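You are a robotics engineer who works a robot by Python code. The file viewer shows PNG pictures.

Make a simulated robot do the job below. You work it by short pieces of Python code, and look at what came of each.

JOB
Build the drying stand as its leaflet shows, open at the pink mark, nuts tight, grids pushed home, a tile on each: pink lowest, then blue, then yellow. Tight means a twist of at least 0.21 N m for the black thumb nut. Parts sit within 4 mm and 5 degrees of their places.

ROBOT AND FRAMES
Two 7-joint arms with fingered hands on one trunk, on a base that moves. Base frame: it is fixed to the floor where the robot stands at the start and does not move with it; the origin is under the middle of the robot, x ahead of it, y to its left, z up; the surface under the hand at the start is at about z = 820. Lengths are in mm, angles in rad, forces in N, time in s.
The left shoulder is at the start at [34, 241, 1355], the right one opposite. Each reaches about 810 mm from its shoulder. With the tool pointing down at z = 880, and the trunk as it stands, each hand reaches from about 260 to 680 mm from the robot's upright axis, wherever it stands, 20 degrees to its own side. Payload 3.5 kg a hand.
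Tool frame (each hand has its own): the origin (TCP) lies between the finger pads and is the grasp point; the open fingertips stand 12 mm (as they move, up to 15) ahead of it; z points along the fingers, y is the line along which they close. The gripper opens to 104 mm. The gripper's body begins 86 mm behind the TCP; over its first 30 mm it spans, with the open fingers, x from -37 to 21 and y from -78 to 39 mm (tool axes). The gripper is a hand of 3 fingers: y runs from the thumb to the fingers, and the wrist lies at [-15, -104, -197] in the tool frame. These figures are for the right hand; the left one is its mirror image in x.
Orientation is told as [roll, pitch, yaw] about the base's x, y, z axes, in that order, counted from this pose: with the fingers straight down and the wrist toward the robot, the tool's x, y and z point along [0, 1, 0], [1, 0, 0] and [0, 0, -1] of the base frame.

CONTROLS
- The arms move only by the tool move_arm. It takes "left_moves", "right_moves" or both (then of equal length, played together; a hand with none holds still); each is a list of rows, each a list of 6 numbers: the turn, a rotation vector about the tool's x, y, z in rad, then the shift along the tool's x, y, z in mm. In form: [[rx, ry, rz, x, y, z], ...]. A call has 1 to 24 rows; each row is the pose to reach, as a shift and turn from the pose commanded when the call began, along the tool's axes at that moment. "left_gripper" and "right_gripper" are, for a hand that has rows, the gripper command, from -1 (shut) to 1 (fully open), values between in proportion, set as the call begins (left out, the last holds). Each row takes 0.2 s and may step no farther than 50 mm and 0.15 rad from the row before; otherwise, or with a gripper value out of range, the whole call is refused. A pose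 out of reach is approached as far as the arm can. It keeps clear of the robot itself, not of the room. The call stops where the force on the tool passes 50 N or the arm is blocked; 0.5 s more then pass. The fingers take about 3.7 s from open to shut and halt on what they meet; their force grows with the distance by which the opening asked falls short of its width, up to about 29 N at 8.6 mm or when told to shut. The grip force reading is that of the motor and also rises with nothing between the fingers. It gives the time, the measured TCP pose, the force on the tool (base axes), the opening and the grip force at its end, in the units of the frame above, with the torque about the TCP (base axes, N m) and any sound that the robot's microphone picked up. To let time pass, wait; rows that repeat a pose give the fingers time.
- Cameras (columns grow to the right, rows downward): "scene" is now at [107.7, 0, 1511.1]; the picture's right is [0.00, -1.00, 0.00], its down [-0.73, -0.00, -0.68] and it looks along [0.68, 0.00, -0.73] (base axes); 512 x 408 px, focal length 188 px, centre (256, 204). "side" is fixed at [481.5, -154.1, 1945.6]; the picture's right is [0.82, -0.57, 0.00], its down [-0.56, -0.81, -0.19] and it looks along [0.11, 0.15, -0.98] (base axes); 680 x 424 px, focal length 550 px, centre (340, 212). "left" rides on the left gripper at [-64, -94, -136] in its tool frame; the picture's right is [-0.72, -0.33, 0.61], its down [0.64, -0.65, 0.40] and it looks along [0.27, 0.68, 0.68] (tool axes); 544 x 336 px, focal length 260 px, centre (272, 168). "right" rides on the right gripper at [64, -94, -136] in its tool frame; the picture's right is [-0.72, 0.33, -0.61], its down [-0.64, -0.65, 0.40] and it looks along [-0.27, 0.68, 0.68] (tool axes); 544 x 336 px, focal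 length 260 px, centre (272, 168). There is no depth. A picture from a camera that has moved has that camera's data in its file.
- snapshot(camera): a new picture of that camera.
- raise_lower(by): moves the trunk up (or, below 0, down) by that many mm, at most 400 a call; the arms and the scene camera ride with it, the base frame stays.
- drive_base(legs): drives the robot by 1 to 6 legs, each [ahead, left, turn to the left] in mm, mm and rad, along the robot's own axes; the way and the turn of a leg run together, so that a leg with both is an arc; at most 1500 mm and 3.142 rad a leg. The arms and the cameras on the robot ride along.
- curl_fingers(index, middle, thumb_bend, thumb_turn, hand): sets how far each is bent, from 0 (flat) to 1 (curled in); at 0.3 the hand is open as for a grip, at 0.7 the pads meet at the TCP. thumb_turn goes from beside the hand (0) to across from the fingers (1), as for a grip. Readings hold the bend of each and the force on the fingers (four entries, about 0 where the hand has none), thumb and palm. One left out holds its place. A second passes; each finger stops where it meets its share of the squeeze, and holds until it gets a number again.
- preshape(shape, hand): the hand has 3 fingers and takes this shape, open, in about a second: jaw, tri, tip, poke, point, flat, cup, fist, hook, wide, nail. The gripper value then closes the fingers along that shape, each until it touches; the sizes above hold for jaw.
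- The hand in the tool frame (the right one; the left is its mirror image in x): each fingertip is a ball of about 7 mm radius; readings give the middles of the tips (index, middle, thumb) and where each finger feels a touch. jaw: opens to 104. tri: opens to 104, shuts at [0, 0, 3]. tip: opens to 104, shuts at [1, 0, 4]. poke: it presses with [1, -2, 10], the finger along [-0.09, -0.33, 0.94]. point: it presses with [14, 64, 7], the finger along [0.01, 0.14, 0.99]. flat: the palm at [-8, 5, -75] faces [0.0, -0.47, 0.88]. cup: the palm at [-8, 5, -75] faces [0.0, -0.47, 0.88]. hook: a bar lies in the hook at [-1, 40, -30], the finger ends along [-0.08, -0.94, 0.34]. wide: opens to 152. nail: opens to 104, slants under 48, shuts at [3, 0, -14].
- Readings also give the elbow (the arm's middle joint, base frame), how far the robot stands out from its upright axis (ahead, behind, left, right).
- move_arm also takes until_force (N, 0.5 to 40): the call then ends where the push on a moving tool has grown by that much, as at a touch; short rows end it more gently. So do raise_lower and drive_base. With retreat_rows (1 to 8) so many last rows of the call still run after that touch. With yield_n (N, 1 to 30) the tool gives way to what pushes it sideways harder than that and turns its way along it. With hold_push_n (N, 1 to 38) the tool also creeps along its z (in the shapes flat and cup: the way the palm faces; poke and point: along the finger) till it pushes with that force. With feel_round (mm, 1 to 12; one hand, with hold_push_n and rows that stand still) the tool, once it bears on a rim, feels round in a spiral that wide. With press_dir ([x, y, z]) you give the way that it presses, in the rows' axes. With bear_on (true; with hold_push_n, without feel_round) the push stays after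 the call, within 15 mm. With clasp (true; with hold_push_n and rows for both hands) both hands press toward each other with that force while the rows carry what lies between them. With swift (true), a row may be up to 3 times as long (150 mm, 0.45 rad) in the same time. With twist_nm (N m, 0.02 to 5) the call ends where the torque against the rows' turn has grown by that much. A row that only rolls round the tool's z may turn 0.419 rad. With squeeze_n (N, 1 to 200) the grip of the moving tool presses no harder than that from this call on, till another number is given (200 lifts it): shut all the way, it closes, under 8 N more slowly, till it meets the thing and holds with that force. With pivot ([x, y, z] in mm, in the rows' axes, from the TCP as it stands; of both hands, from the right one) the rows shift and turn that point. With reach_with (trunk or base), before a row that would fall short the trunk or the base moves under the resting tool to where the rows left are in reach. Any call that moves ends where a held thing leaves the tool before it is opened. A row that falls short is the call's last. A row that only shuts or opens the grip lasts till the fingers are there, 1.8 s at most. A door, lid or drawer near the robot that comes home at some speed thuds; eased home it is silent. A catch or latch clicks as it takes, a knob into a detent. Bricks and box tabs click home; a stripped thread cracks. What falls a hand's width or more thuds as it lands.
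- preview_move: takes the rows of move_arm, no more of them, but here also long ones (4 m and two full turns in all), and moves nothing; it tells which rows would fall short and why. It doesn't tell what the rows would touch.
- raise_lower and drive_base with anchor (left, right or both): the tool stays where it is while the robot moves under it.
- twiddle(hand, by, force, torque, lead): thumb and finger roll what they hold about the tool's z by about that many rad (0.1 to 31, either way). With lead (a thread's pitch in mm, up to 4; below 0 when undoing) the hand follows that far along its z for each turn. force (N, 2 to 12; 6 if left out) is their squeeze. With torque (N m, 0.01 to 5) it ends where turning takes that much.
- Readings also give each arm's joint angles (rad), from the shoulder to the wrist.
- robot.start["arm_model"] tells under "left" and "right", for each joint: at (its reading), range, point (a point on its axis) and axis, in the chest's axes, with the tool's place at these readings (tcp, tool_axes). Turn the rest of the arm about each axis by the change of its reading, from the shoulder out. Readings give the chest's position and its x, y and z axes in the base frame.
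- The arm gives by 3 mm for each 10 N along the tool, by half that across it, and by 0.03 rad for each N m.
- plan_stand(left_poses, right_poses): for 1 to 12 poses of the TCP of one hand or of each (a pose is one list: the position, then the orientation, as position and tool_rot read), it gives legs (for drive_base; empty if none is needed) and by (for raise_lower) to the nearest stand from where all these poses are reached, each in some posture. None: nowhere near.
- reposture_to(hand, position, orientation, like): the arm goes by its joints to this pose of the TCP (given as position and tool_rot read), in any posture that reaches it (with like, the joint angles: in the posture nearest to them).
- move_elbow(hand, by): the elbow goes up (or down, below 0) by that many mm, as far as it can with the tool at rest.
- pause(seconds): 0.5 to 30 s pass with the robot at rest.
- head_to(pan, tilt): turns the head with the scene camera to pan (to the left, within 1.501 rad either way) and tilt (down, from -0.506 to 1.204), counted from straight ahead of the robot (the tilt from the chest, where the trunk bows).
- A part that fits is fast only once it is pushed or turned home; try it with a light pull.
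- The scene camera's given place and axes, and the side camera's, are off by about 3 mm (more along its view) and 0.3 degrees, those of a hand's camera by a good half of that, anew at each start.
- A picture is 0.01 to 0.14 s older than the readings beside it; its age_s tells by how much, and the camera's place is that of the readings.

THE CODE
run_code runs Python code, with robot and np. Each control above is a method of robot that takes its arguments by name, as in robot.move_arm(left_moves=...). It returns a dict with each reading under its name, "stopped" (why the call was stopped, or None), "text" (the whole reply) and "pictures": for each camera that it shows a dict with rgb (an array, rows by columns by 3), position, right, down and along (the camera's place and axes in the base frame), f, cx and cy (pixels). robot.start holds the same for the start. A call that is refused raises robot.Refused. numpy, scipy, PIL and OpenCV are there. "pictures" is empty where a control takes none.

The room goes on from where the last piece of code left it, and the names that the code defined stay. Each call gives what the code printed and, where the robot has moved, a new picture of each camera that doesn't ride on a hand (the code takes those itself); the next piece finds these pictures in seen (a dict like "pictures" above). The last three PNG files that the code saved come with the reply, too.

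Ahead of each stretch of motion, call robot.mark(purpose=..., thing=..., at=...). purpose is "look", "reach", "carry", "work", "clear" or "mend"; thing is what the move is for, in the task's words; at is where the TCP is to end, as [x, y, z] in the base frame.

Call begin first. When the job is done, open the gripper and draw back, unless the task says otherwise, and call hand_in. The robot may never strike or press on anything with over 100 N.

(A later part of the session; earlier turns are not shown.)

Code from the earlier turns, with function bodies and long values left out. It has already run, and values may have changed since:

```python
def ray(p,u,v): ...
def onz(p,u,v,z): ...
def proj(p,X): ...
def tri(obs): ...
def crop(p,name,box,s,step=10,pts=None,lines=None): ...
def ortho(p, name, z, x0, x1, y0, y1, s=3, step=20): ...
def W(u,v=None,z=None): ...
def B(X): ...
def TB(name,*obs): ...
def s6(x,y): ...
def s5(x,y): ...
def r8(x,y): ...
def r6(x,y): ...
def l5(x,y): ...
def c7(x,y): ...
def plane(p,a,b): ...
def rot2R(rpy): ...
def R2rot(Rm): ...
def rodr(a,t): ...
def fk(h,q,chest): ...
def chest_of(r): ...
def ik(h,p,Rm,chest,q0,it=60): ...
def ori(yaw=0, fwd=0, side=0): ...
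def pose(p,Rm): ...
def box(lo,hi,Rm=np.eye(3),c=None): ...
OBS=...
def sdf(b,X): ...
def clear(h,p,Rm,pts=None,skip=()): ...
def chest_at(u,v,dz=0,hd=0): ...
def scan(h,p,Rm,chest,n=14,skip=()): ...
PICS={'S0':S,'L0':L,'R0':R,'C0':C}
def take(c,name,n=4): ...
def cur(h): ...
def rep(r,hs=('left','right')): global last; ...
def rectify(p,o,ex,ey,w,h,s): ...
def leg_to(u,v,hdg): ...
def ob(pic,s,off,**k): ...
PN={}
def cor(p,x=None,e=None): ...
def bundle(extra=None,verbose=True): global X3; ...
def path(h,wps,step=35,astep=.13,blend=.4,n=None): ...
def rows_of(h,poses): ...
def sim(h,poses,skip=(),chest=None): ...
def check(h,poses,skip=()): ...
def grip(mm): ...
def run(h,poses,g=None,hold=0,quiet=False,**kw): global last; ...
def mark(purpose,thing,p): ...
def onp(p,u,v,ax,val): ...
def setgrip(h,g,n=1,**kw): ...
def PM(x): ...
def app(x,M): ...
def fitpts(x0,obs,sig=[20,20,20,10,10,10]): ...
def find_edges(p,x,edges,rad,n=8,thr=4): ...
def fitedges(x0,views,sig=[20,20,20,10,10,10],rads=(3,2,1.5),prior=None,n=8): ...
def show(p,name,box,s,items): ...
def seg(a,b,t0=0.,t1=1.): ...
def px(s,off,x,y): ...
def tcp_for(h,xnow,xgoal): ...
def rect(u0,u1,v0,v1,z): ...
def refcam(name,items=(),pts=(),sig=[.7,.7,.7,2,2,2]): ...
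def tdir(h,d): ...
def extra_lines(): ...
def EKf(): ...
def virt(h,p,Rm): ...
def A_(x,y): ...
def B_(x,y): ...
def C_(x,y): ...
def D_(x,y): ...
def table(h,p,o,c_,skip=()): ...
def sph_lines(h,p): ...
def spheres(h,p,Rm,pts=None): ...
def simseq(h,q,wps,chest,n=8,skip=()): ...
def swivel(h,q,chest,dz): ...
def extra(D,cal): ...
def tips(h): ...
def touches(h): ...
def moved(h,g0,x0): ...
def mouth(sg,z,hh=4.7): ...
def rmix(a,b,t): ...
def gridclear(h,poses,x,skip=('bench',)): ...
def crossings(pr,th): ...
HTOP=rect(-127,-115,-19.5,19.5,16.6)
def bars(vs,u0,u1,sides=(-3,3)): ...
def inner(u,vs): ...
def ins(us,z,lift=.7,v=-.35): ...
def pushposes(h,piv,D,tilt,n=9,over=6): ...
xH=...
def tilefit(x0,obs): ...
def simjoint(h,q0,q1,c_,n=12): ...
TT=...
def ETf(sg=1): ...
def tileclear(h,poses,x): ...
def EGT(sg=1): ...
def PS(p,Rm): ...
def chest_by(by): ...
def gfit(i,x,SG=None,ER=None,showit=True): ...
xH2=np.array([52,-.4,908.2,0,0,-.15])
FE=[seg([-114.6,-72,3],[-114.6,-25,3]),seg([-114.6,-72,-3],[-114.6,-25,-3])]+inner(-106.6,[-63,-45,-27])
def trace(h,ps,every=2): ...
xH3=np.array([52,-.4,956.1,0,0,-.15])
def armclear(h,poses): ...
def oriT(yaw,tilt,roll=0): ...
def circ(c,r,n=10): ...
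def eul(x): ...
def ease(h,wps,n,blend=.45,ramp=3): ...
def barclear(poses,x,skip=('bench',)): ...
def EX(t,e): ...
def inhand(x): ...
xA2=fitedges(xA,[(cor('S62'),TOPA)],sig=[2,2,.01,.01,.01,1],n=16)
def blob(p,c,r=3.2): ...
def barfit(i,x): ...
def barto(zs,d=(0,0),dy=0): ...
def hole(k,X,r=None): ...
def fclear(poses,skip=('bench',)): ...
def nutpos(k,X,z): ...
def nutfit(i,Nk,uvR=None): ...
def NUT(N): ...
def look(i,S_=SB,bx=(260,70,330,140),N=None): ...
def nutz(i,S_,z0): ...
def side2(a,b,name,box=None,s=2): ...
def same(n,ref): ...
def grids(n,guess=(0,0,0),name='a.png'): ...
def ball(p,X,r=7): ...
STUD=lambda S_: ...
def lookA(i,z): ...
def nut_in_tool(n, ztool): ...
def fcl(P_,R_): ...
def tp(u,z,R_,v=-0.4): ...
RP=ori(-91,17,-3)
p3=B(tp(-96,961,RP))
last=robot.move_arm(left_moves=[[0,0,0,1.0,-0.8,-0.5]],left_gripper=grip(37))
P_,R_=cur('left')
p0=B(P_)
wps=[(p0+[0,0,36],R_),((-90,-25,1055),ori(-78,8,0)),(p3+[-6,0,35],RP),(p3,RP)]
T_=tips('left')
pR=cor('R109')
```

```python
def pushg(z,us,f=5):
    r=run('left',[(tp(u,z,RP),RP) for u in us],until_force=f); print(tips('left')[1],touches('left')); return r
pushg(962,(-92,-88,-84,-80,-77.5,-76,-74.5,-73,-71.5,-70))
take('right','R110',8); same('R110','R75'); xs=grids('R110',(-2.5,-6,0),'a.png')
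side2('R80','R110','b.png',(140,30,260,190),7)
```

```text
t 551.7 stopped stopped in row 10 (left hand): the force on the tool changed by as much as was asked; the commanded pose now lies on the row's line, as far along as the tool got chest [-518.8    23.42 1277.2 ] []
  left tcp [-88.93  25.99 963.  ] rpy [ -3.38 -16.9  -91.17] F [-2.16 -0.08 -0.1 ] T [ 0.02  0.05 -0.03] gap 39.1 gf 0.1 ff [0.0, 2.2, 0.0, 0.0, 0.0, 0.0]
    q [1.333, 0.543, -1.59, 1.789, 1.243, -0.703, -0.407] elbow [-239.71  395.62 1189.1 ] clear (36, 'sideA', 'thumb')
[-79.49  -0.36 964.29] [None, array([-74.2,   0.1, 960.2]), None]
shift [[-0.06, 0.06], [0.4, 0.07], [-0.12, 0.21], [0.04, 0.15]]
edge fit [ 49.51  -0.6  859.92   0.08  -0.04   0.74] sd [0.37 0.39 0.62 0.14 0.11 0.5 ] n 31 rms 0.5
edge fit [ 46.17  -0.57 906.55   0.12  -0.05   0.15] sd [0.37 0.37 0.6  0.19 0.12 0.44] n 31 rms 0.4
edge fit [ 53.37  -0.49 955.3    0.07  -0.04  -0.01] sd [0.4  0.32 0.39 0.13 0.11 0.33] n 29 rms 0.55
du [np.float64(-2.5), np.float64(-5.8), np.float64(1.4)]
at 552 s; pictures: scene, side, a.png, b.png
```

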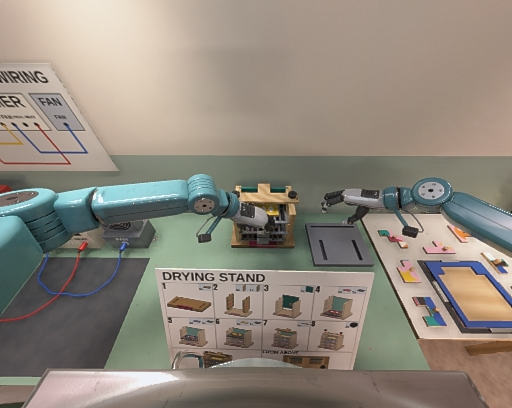

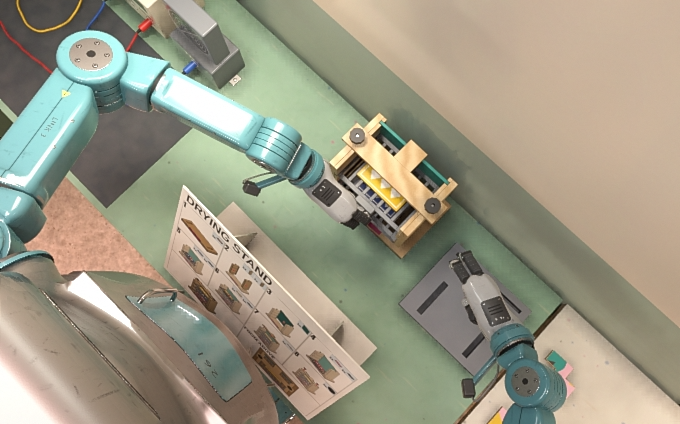

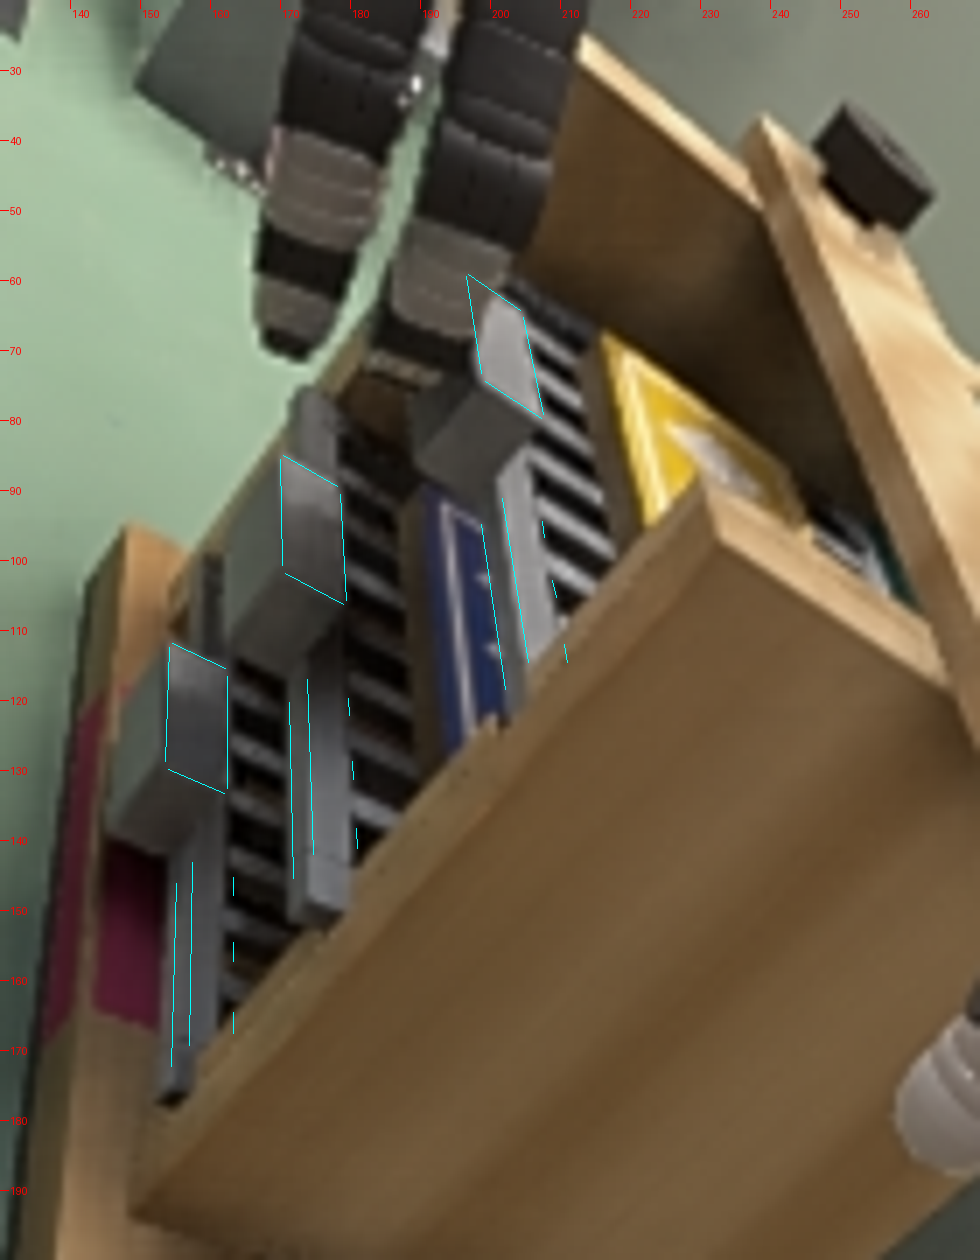

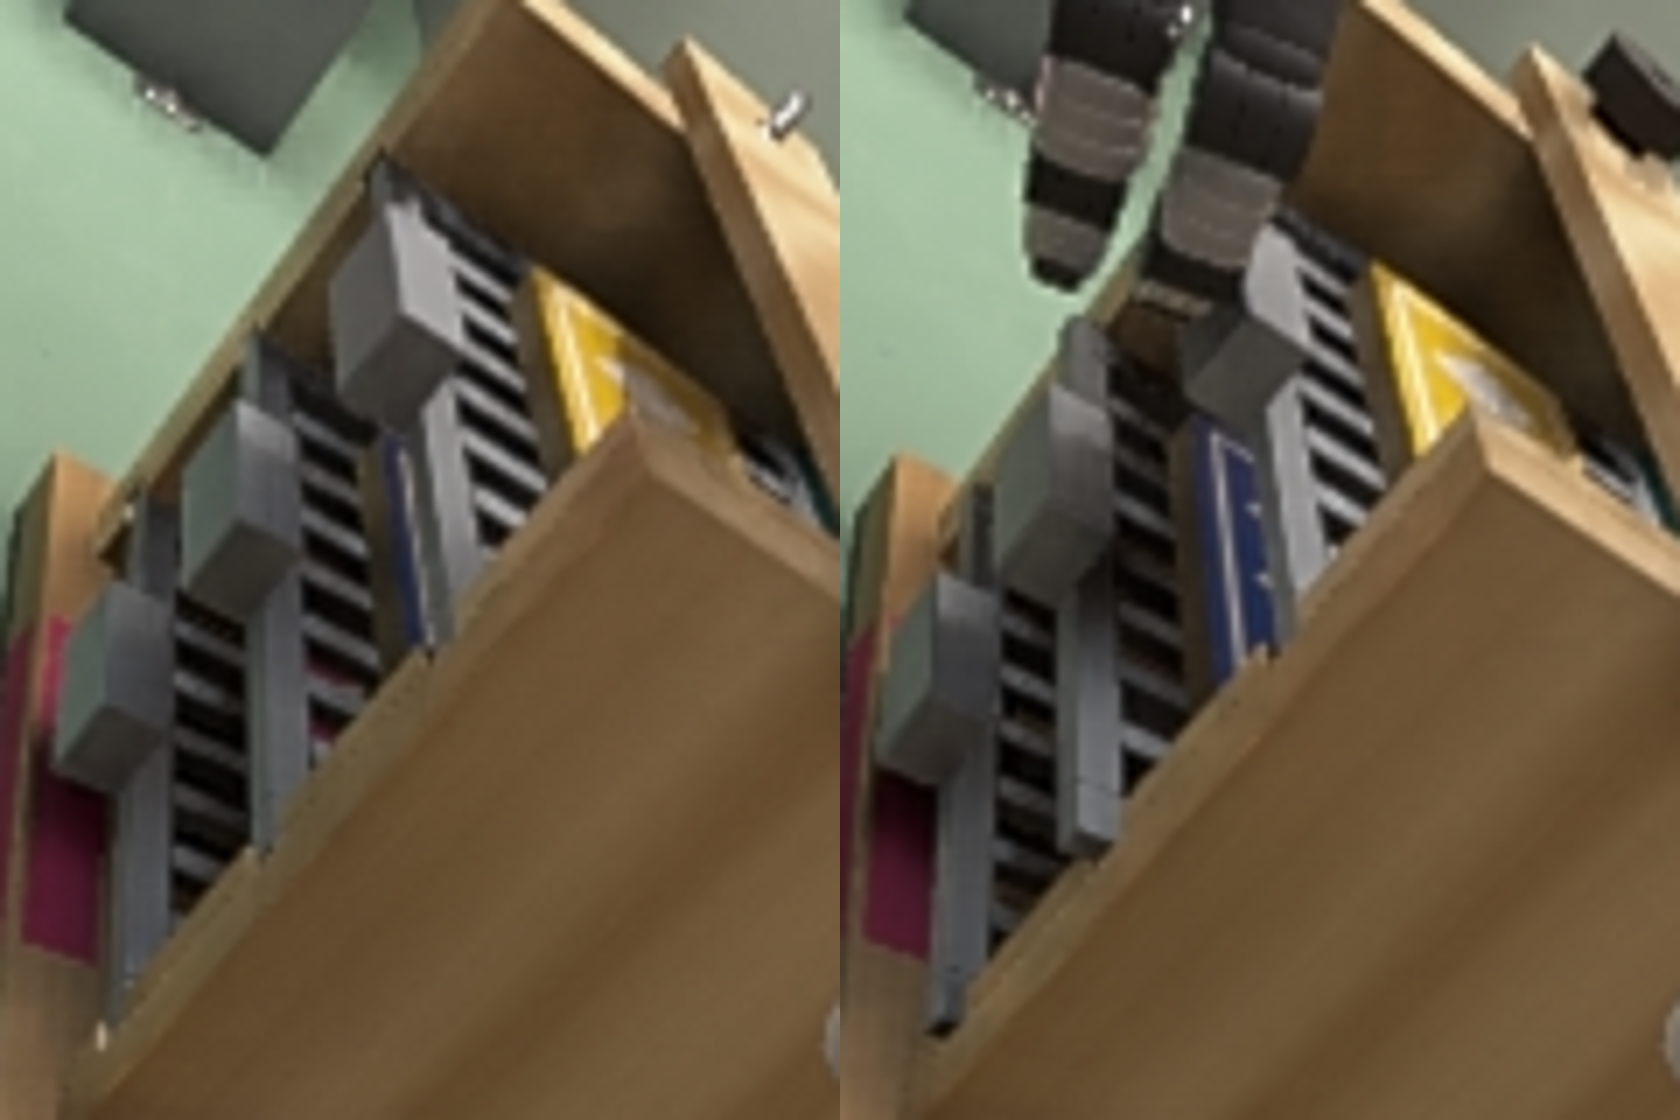

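```python
mark('mend','grid',B(tp(-74,914,RP)))
ps=ease('left',[(B(tp(-89,958,RP)),RP),(B(tp(-91,935,RP)),RP),(B(tp(-88,914,RP)),RP)],7); sim('left',ps,skip=('hand3x','grid3x'))
run('left',ps,quiet=True); print(last['stopped'],last['left_finger forces'])
pushg(914,(-84,-80,-77.5,-76,-74.5,-73,-71.5,-70,-69))
take('right','R111',8); same('R111','R75'); xs=grids('R111',(-2.5,0.5,1),'a.png')
side2('R80','R111','b.png',(140,30,260,190),7)
```

```text
left rows 7 worst (27, 'hand3', 'h3', 6) ikerr 0.0 q [ 1.24  0.53 -1.64  1.76  1.11 -0.64 -0.37] elbow [-248.14  392.36 1165.  ]
None [0.0, 0.1, 0.0, 0.0, 0.1, 0.1]
t 555.7 stopped None chest [-519.09   23.48 1277.2 ] []
  left tcp [-89.72  24.62 914.  ] rpy [ -3.35 -16.72 -91.29] F [-4.67  0.62 -0.7 ] T [ 0.01  0.06 -0.04] gap 38.5 gf 0.1 ff [0.0, 4.2, 0.0, 0.0, 0.0, 0.0]
    q [1.25, 0.508, -1.627, 1.689, 1.208, -0.621, -0.466] elbow [-245.67  390.28 1168.6 ] clear (7, 'hand3x', 'h3')
[-81.49  -0.64 913.25] [None, array([-75.2,  -0.5, 909.5]), None]
shift [[0.53, 0.49], [0.47, 0.41], [0.04, 0.11], [0.06, 0.25]]
edge fit [ 48.93  -0.55 859.48   0.02  -0.05   0.18] sd [0.36 0.35 0.66 0.1  0.11 0.43] n 32 rms 0.44
edge fit [ 52.86  -0.48 907.13  -0.03  -0.04  -0.03] sd [0.42 0.31 0.51 0.1  0.11 0.32] n 22 rms 0.69
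edge fit [ 52.19  -0.54 954.93   0.12  -0.06   0.3 ] sd [0.52 0.34 0.55 0.18 0.12 0.59] n 32 rms 0.33
du [np.float64(-3.1), np.float64(0.9), np.float64(0.2)]
at 556 s; pictures: scene, side, a.png, b.png
```

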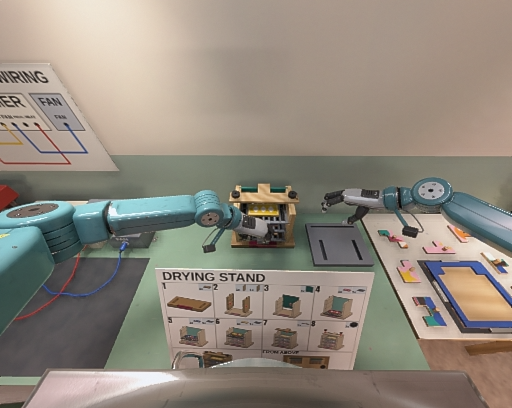

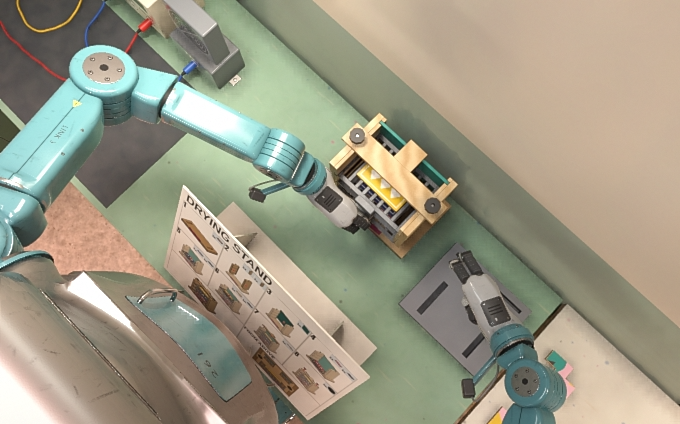

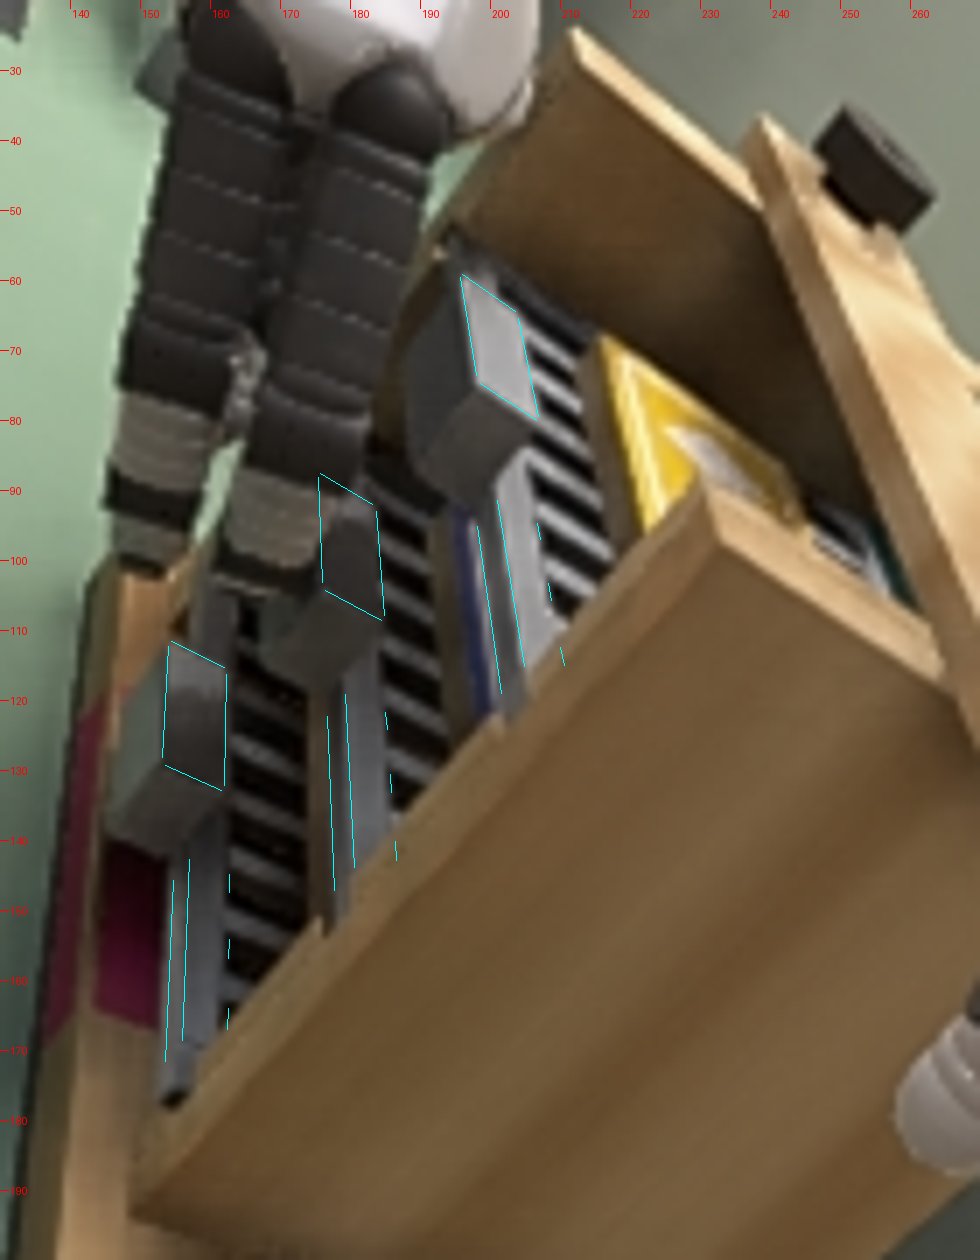

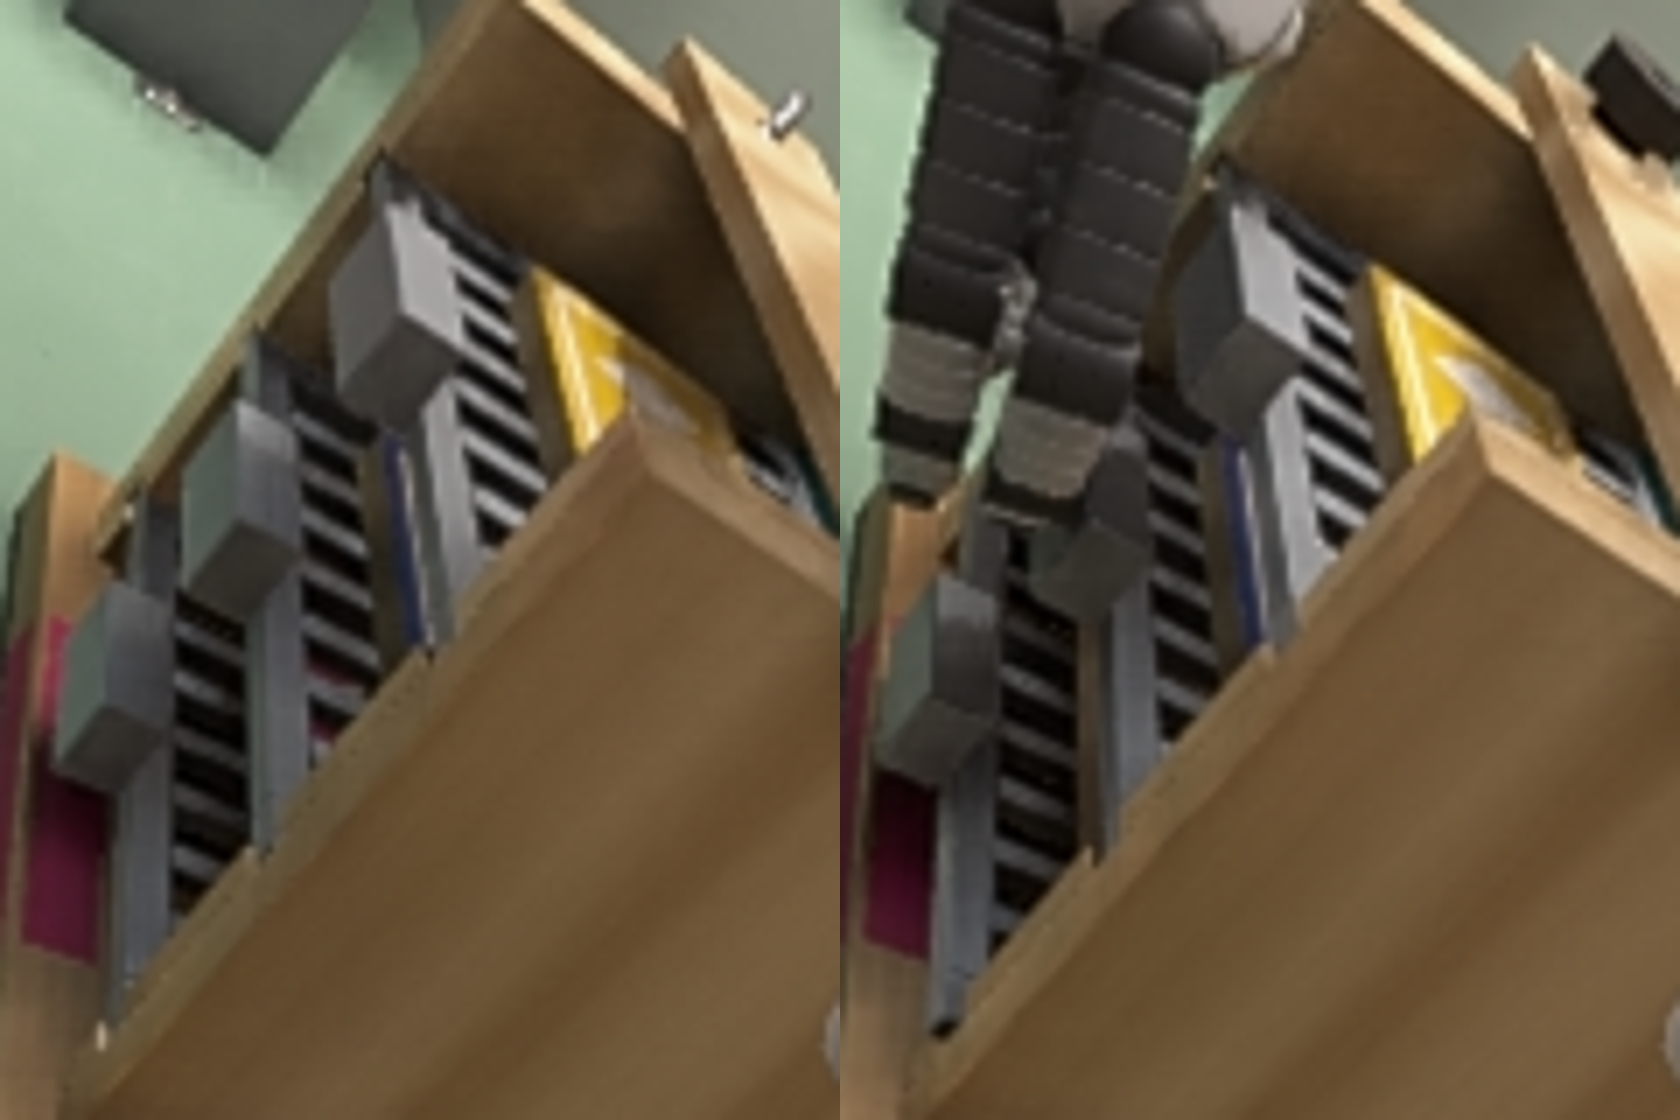

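```python
for k in list(OBS):
    if k[-1]=='x': OBS.pop(k)
mark('mend','grid',B(tp(-74,867,RP)))
ps=ease('left',[(B(tp(-89,911,RP)),RP),(B(tp(-92,888,RP)),RP),(B(tp(-89,867,RP)),RP)],7); sim('left',ps)
run('left',ps,quiet=True); print(last['stopped'],last['left_finger forces'],tips('left')[1])
pushg(867,(-82,-79,-77,-75.5,-74,-72.5,-71,-69.5))
take('right','R112',8); same('R112','R75'); xs=grids('R112',(0.5,0.5,1),'a.png')
side2('R80','R112','b.png',(140,30,260,190),7)
take('left','L112',8); show(cor('L112'),'c.png',(0,0,544,336),2.5,[])
```

```text
left rows 7 worst (16, 'hand3', 'h3', 0) ikerr 0.0 q [ 1.16  0.5  -1.66  1.66  1.08 -0.55 -0.42] elbow [-255.03  382.61 1141.72]
None [0.0, 0.0, 0.0, 0.0, 0.1, 0.0] [-92.57   1.35 866.81]
t 559.8 stopped stopped in row 8 (left hand): the force on the tool changed by as much as was asked; the commanded pose now lies on the row's line, as far along as the tool got chest [-518.99   23.46 1276.9 ] []
  left tcp [-88.36  26.29 865.9 ] rpy [ -3.39 -17.4  -91.35] F [-3.65 -0.4  -1.  ] T [ 0.    0.02 -0.08] gap 38.0 gf 0.1 ff [0.0, 3.6, 0.0, 0.0, 0.0, 0.1]
    q [1.189, 0.471, -1.689, 1.588, 1.178, -0.515, -0.511] elbow [-245.52  374.65 1150.7 ] clear (4, 'hand3', 'h3')
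[-77.91   1.03 866.16] [None, array([-73.3,   1.1, 860.4]), None]
shift [[-9.08, -36.96], [0.5, 0.2], [-0.15, -0.04], [-0.01, 0.14]]
edge fit [ 53.77  -0.53 858.98   0.02  -0.05  -0.09] sd [0.38 0.34 0.56 0.1  0.11 0.29] n 31 rms 0.82
edge fit [ 52.96  -0.56 906.65   0.05  -0.06   0.14] sd [0.39 0.36 0.57 0.12 0.12 0.42] n 32 rms 0.38
edge fit [ 52.55  -0.54 954.95   0.13  -0.06   0.32] sd [0.54 0.35 0.57 0.2  0.12 0.62] n 32 rms 0.35
du [np.float64(1.8), np.float64(1.0), np.float64(0.6)]
at 560 s; pictures: scene, side, a.png, b.png, c.png
```

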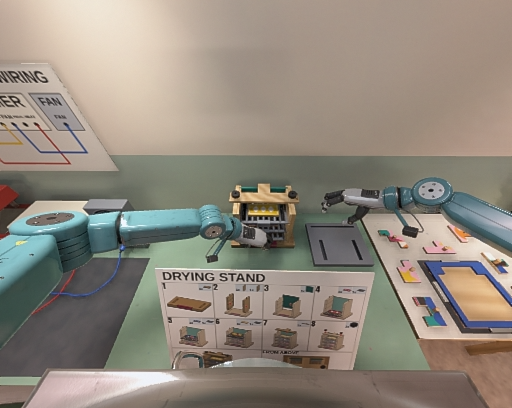

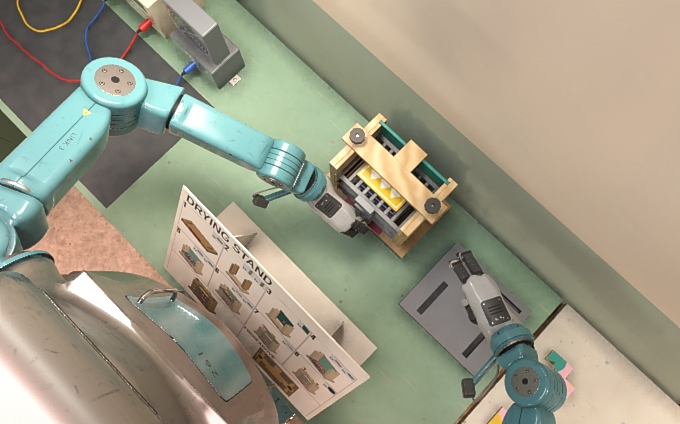

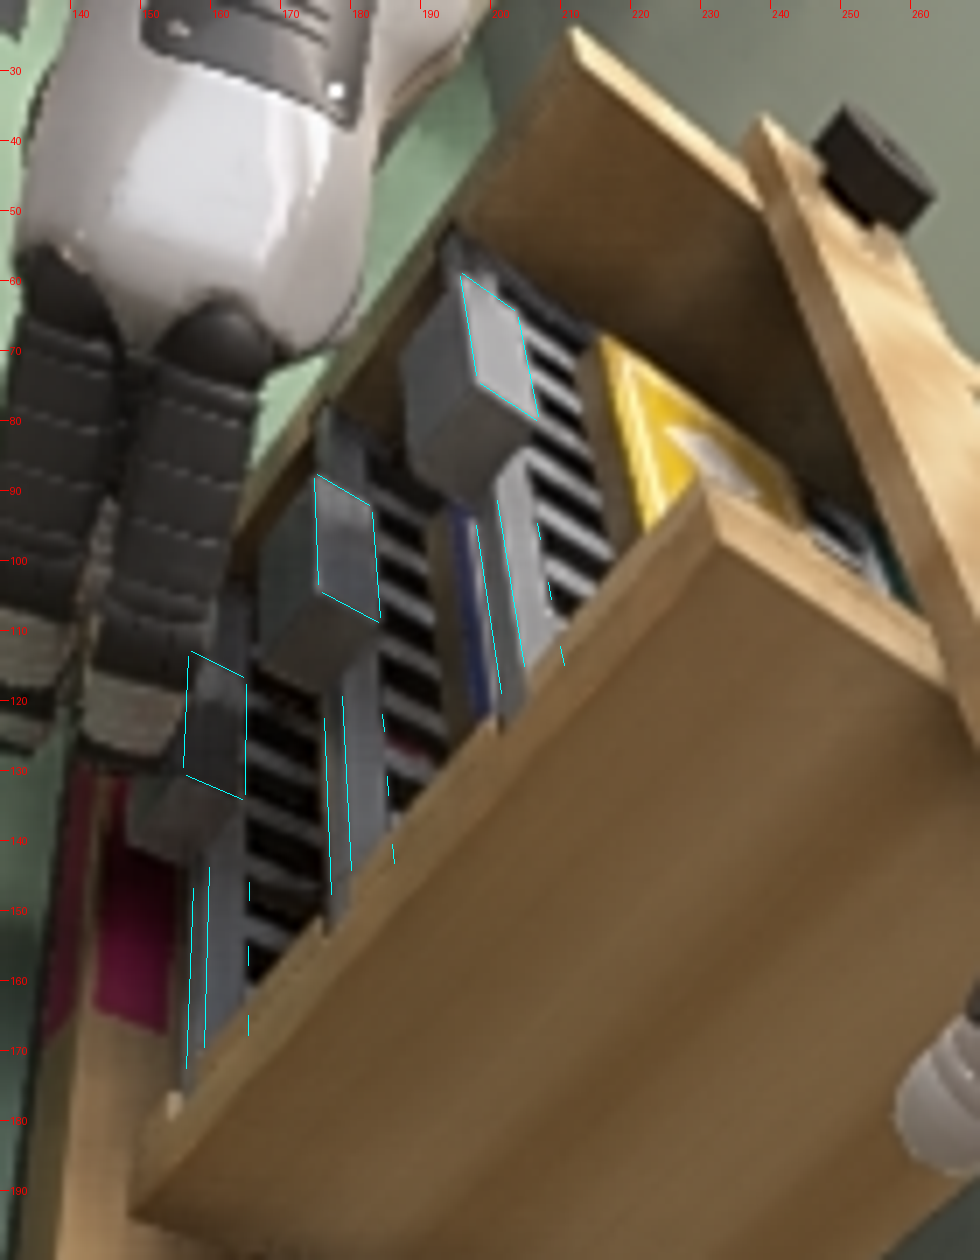

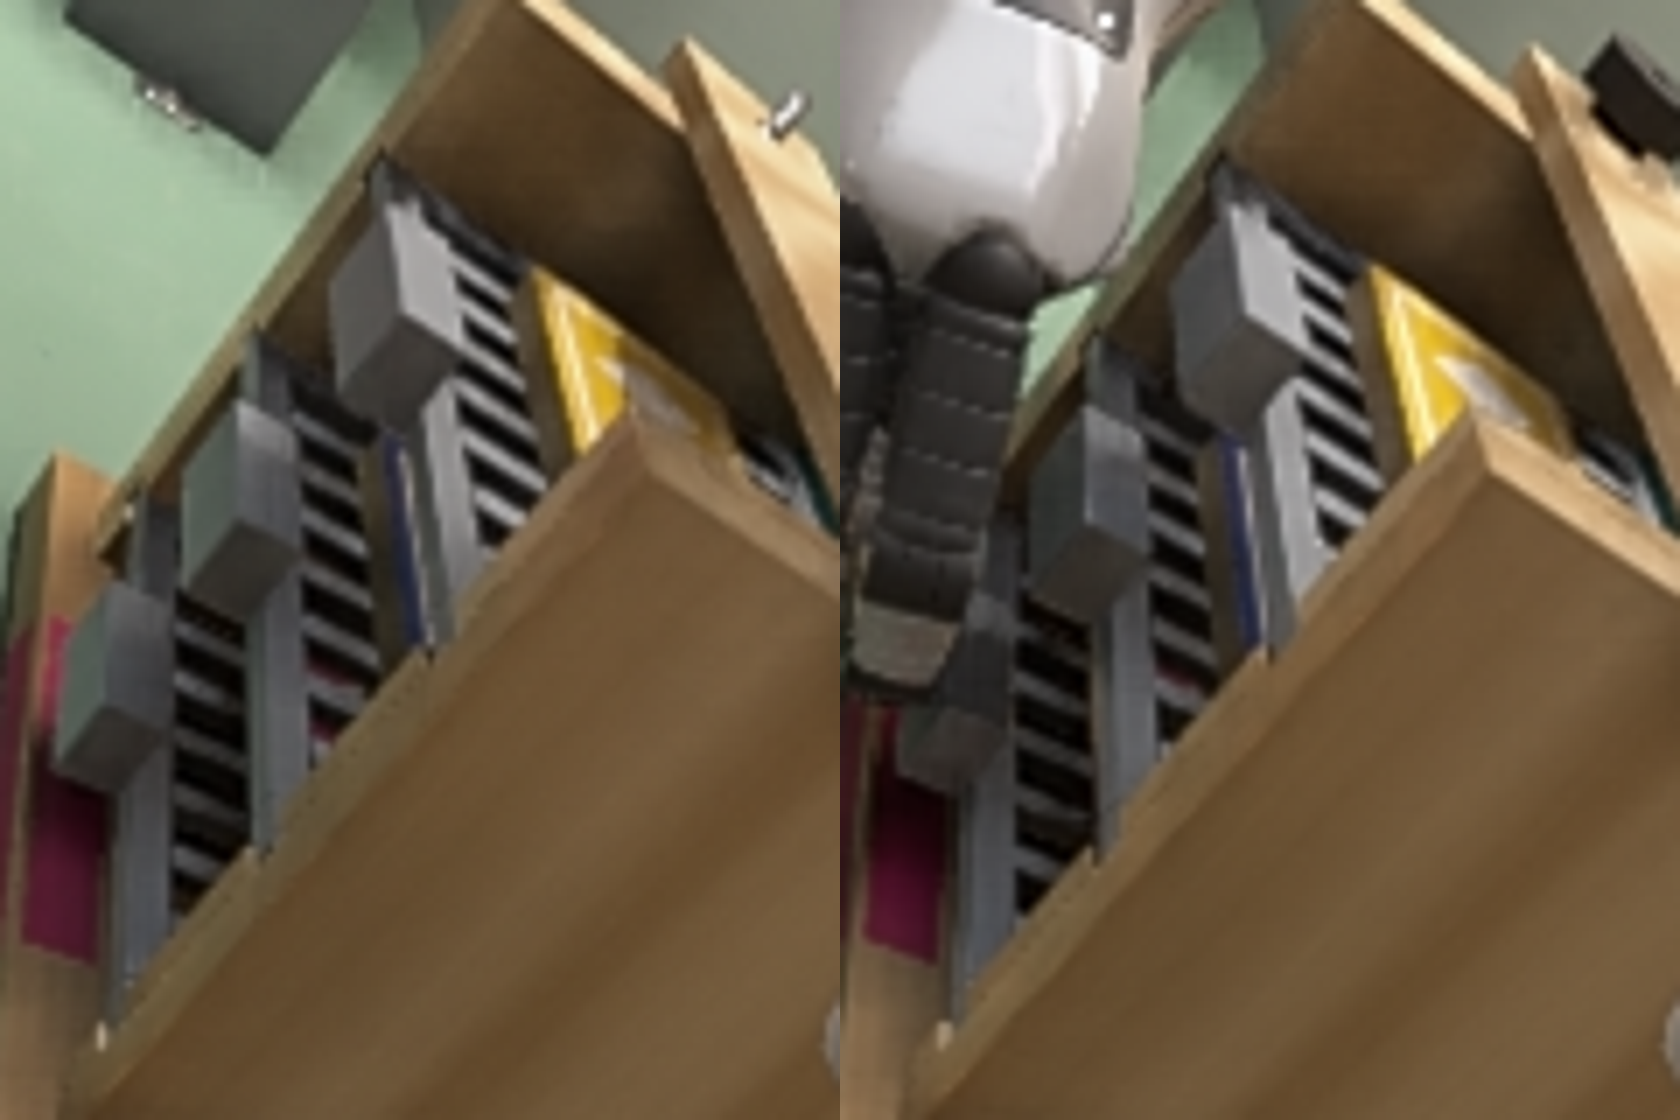

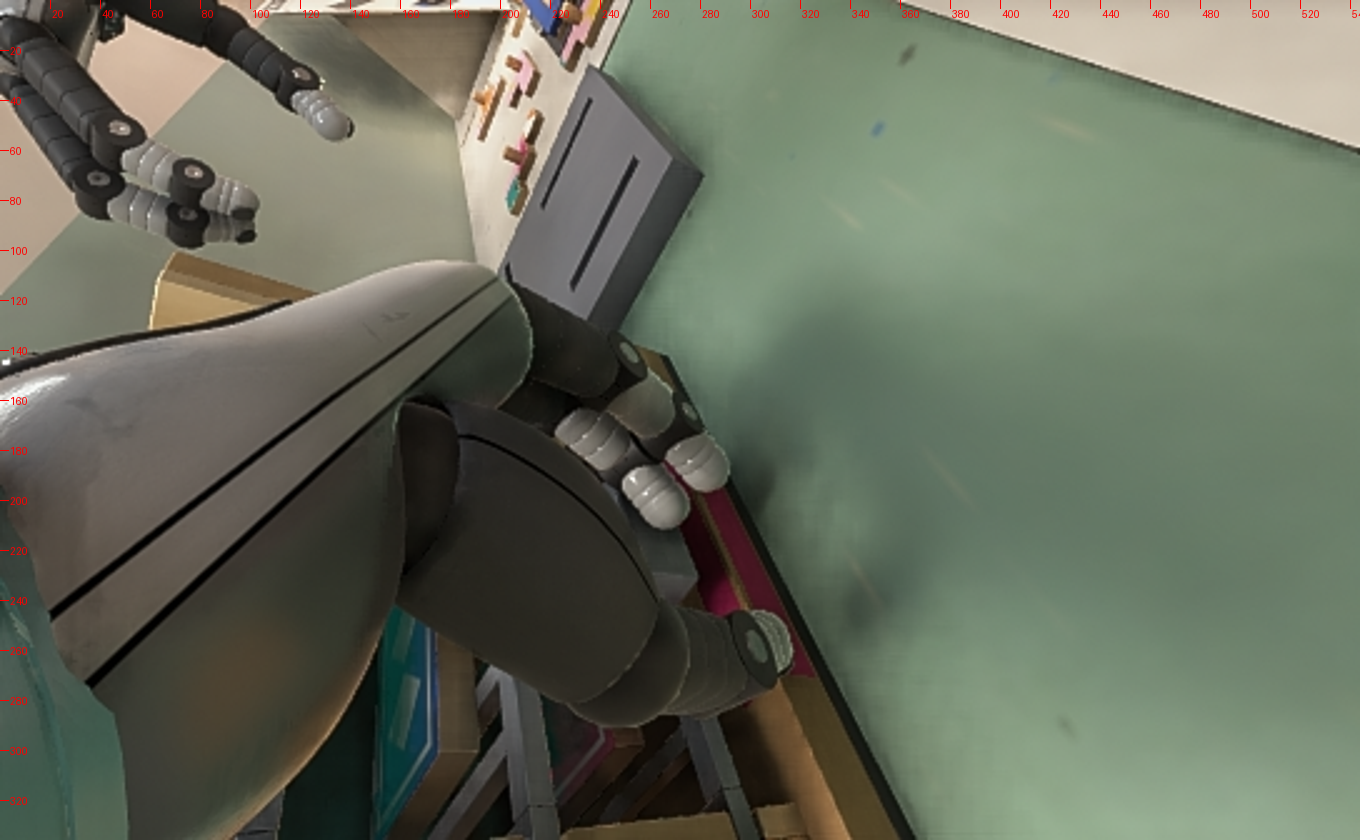

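```python
print(TT); print(ETf(1))
def TILE():
    a,b,c=TT if np.size(TT)==3 else (None,)*3
    return a,b,c
pL=cor('L112'); pb=dict(pL); pb['rgb']=np.clip((pL['rgb']/255.)**.6*255,0,255).astype(np.uint8)
xt=[np.array([-13,-0.3,x[2]+12.6,0,0,-0.15]) for x in(xH,xH2,xH3)]
show(pb,'a.png',(130,210,330,336),7,[(x,ETf(1)) for x in xt]+[(x,[np.array(e)*[1,-1,1] for e in FE]+HTOP) for x in(xH,xH2,xH3)])
```

```text
[[array([-22.5, -50. ,   0. ]), array([ 22.5, -50. ,   0. ])], [array([ 25., -45.,   0.]), array([25., 45.,  0.])], [array([22.5, 50. ,  0. ]), array([-22.5,  50. ,   0. ])], [array([-25.,  45.,   0.]), array([-25., -45.,   0.])]]
[[array([ 25., -45.,   0.]), array([ 25. , -22.5,   0. ])], [array([-25. , -48. ,  -9.6]), array([-25. , -18. ,  -9.6])], [array([12.16,  1.68,  0.  ]), array([2.14, 9.52, 0.  ])], [array([-2.15,  9.52,  0.  ]), array([-12.16,   1.68,   0.  ])], [array([-12.16,  -1.68,   0.  ]), array([-2.14, -9.52,  0.  ])], [array([ 2.15, -9.52,  0.  ]), array([12.16, -1.68,  0.  ])], [array([ 12.16, -23.32,   0.  ]), array([  2.14, -15.48,   0.  ])], [array([ -2.15, -15.48,   0.  ]), array([-12.16, -23.32,   0.  ])], [array([-12.16, -26.68,   0.  ]), array([ -2.14, -34.52,   0.  ])], [array([  2.15, -34.52,   0.  ]), array([ 12.16, -26.68,   0.  ])]]
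at 560 s; pictures: a.png
```

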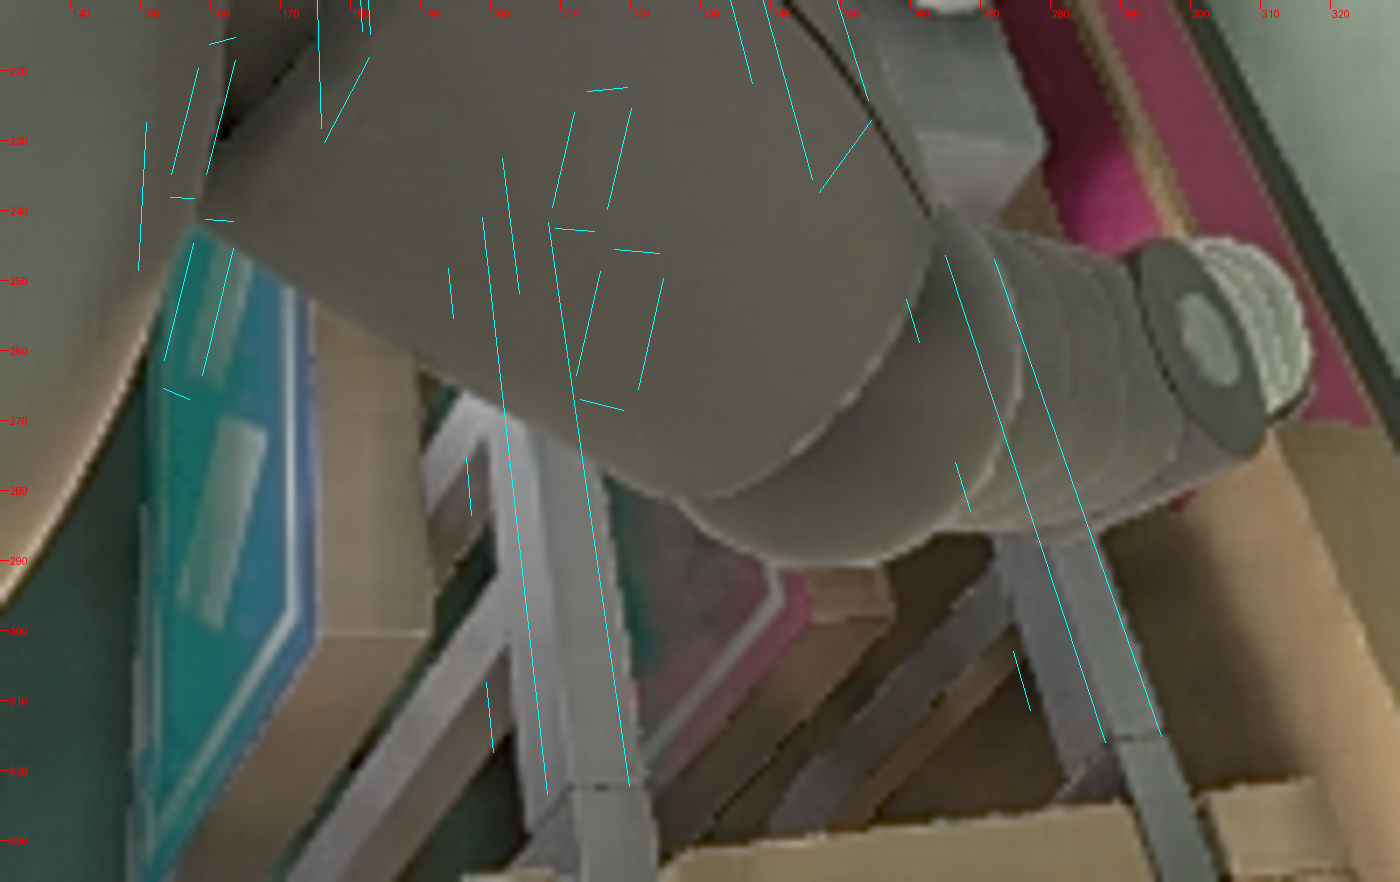

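```python
def P7(x,y): return np.array([130+x/7,210+y/7])
dH=np.r_[0.7,0,0,0,0,0]
GE=[seg([-114.6,55,3],[-114.6,72,3],0,1),seg([-114.6,55,-3],[-114.6,72,-3],0,1)]
SE=[seg([-65.2,-12.8,25],[-65.2,-12.8,55],0,1)]
PN['L112']=np.zeros(6)
obs=[(app(xH+dH,np.array([-127,19.5,-3.])),P7(1045,143))]
from scipy.optimize import least_squares
def f(y):
    q=cor(PICS['L112'],None,y[:6]); vs=y[6]
    r=[proj(q,W(X))-uv for X,uv in obs]
    for x,a,b in((xH,P7(1113,738),P7(1160,736)),(xH2,P7(572,788),P7(640,786))):
        r+= [proj(q,W(app(x+dH,np.array([-114.6,vs,3.]))))-a, proj(q,W(app(x+dH,np.array([-114.6,vs,-3.]))))-b]
    A,Bq=proj(q,W(app(xA2,np.array([[-65.2,-12.8,25],[-65.2,-12.8,55]])))); n=np.array([-(Bq-A)[1],(Bq-A)[0]]); n/=np.linalg.norm(n)
    return np.r_[np.ravel(r)/.5,[(P7(*uv)-A)@n/.7 for uv in((700,846),(1100,802))],y[:6]/[2.5,2.5,2.5,3,3,3]]
s=least_squares(f,np.r_[np.zeros(6),73]); print(s.x,s.fun.round(1)); PN['L112']=s.x[:6]
q=cor('L112')
def corner(top,bot,z):
    g=lambda y: np.r_[proj(q,W(np.r_[y,z+9.6]))-top,proj(q,W(np.r_[y,z]))-bot]
    s=least_squares(g,[-38,50]); return s.x,s.fun.round(1)
print('pink FL',corner(P7(810,618),P7(893,613),xH[2]+3)); print('blue FL',corner(P7(318,637),P7(433,632),xH2[2]+3))
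pb=dict(q); pb['rgb']=np.clip((q['rgb']/255.)**.6*255,0,255).astype(np.uint8)
TB_=TT+[[np.array(a)-[0,0,9.6] for a in e] for e in TT[2:]]
show(pb,'a.png',(130,210,330,336),7,[(x,TB_) for x in xt[:2]]+[(x+dH,GE) for x in(xH,xH2)])
show(cor('R112'),'b.png',(160,50,260,160),10,[(x,TB_) for x in xt])
```

```text
[-1.06 -0.96 -2.17 -0.57  0.37 -0.31 71.81] [-0.   0.7 -0.8  0.4  1.6 -0.5 -2.   0.7  1.5 -0.9 -0.  -0.5 -0.4 -0.4 -0.9 -0.2  0.1 -0.1]
pink FL (array([-36.85,  47.76]), array([-0.1, -0.1,  0.1,  0.1]))
blue FL (array([-41.28,  49.9 ]), array([-0.2, -0. ,  0.2, -0. ]))
at 560 s; pictures: a.png, b.png
```

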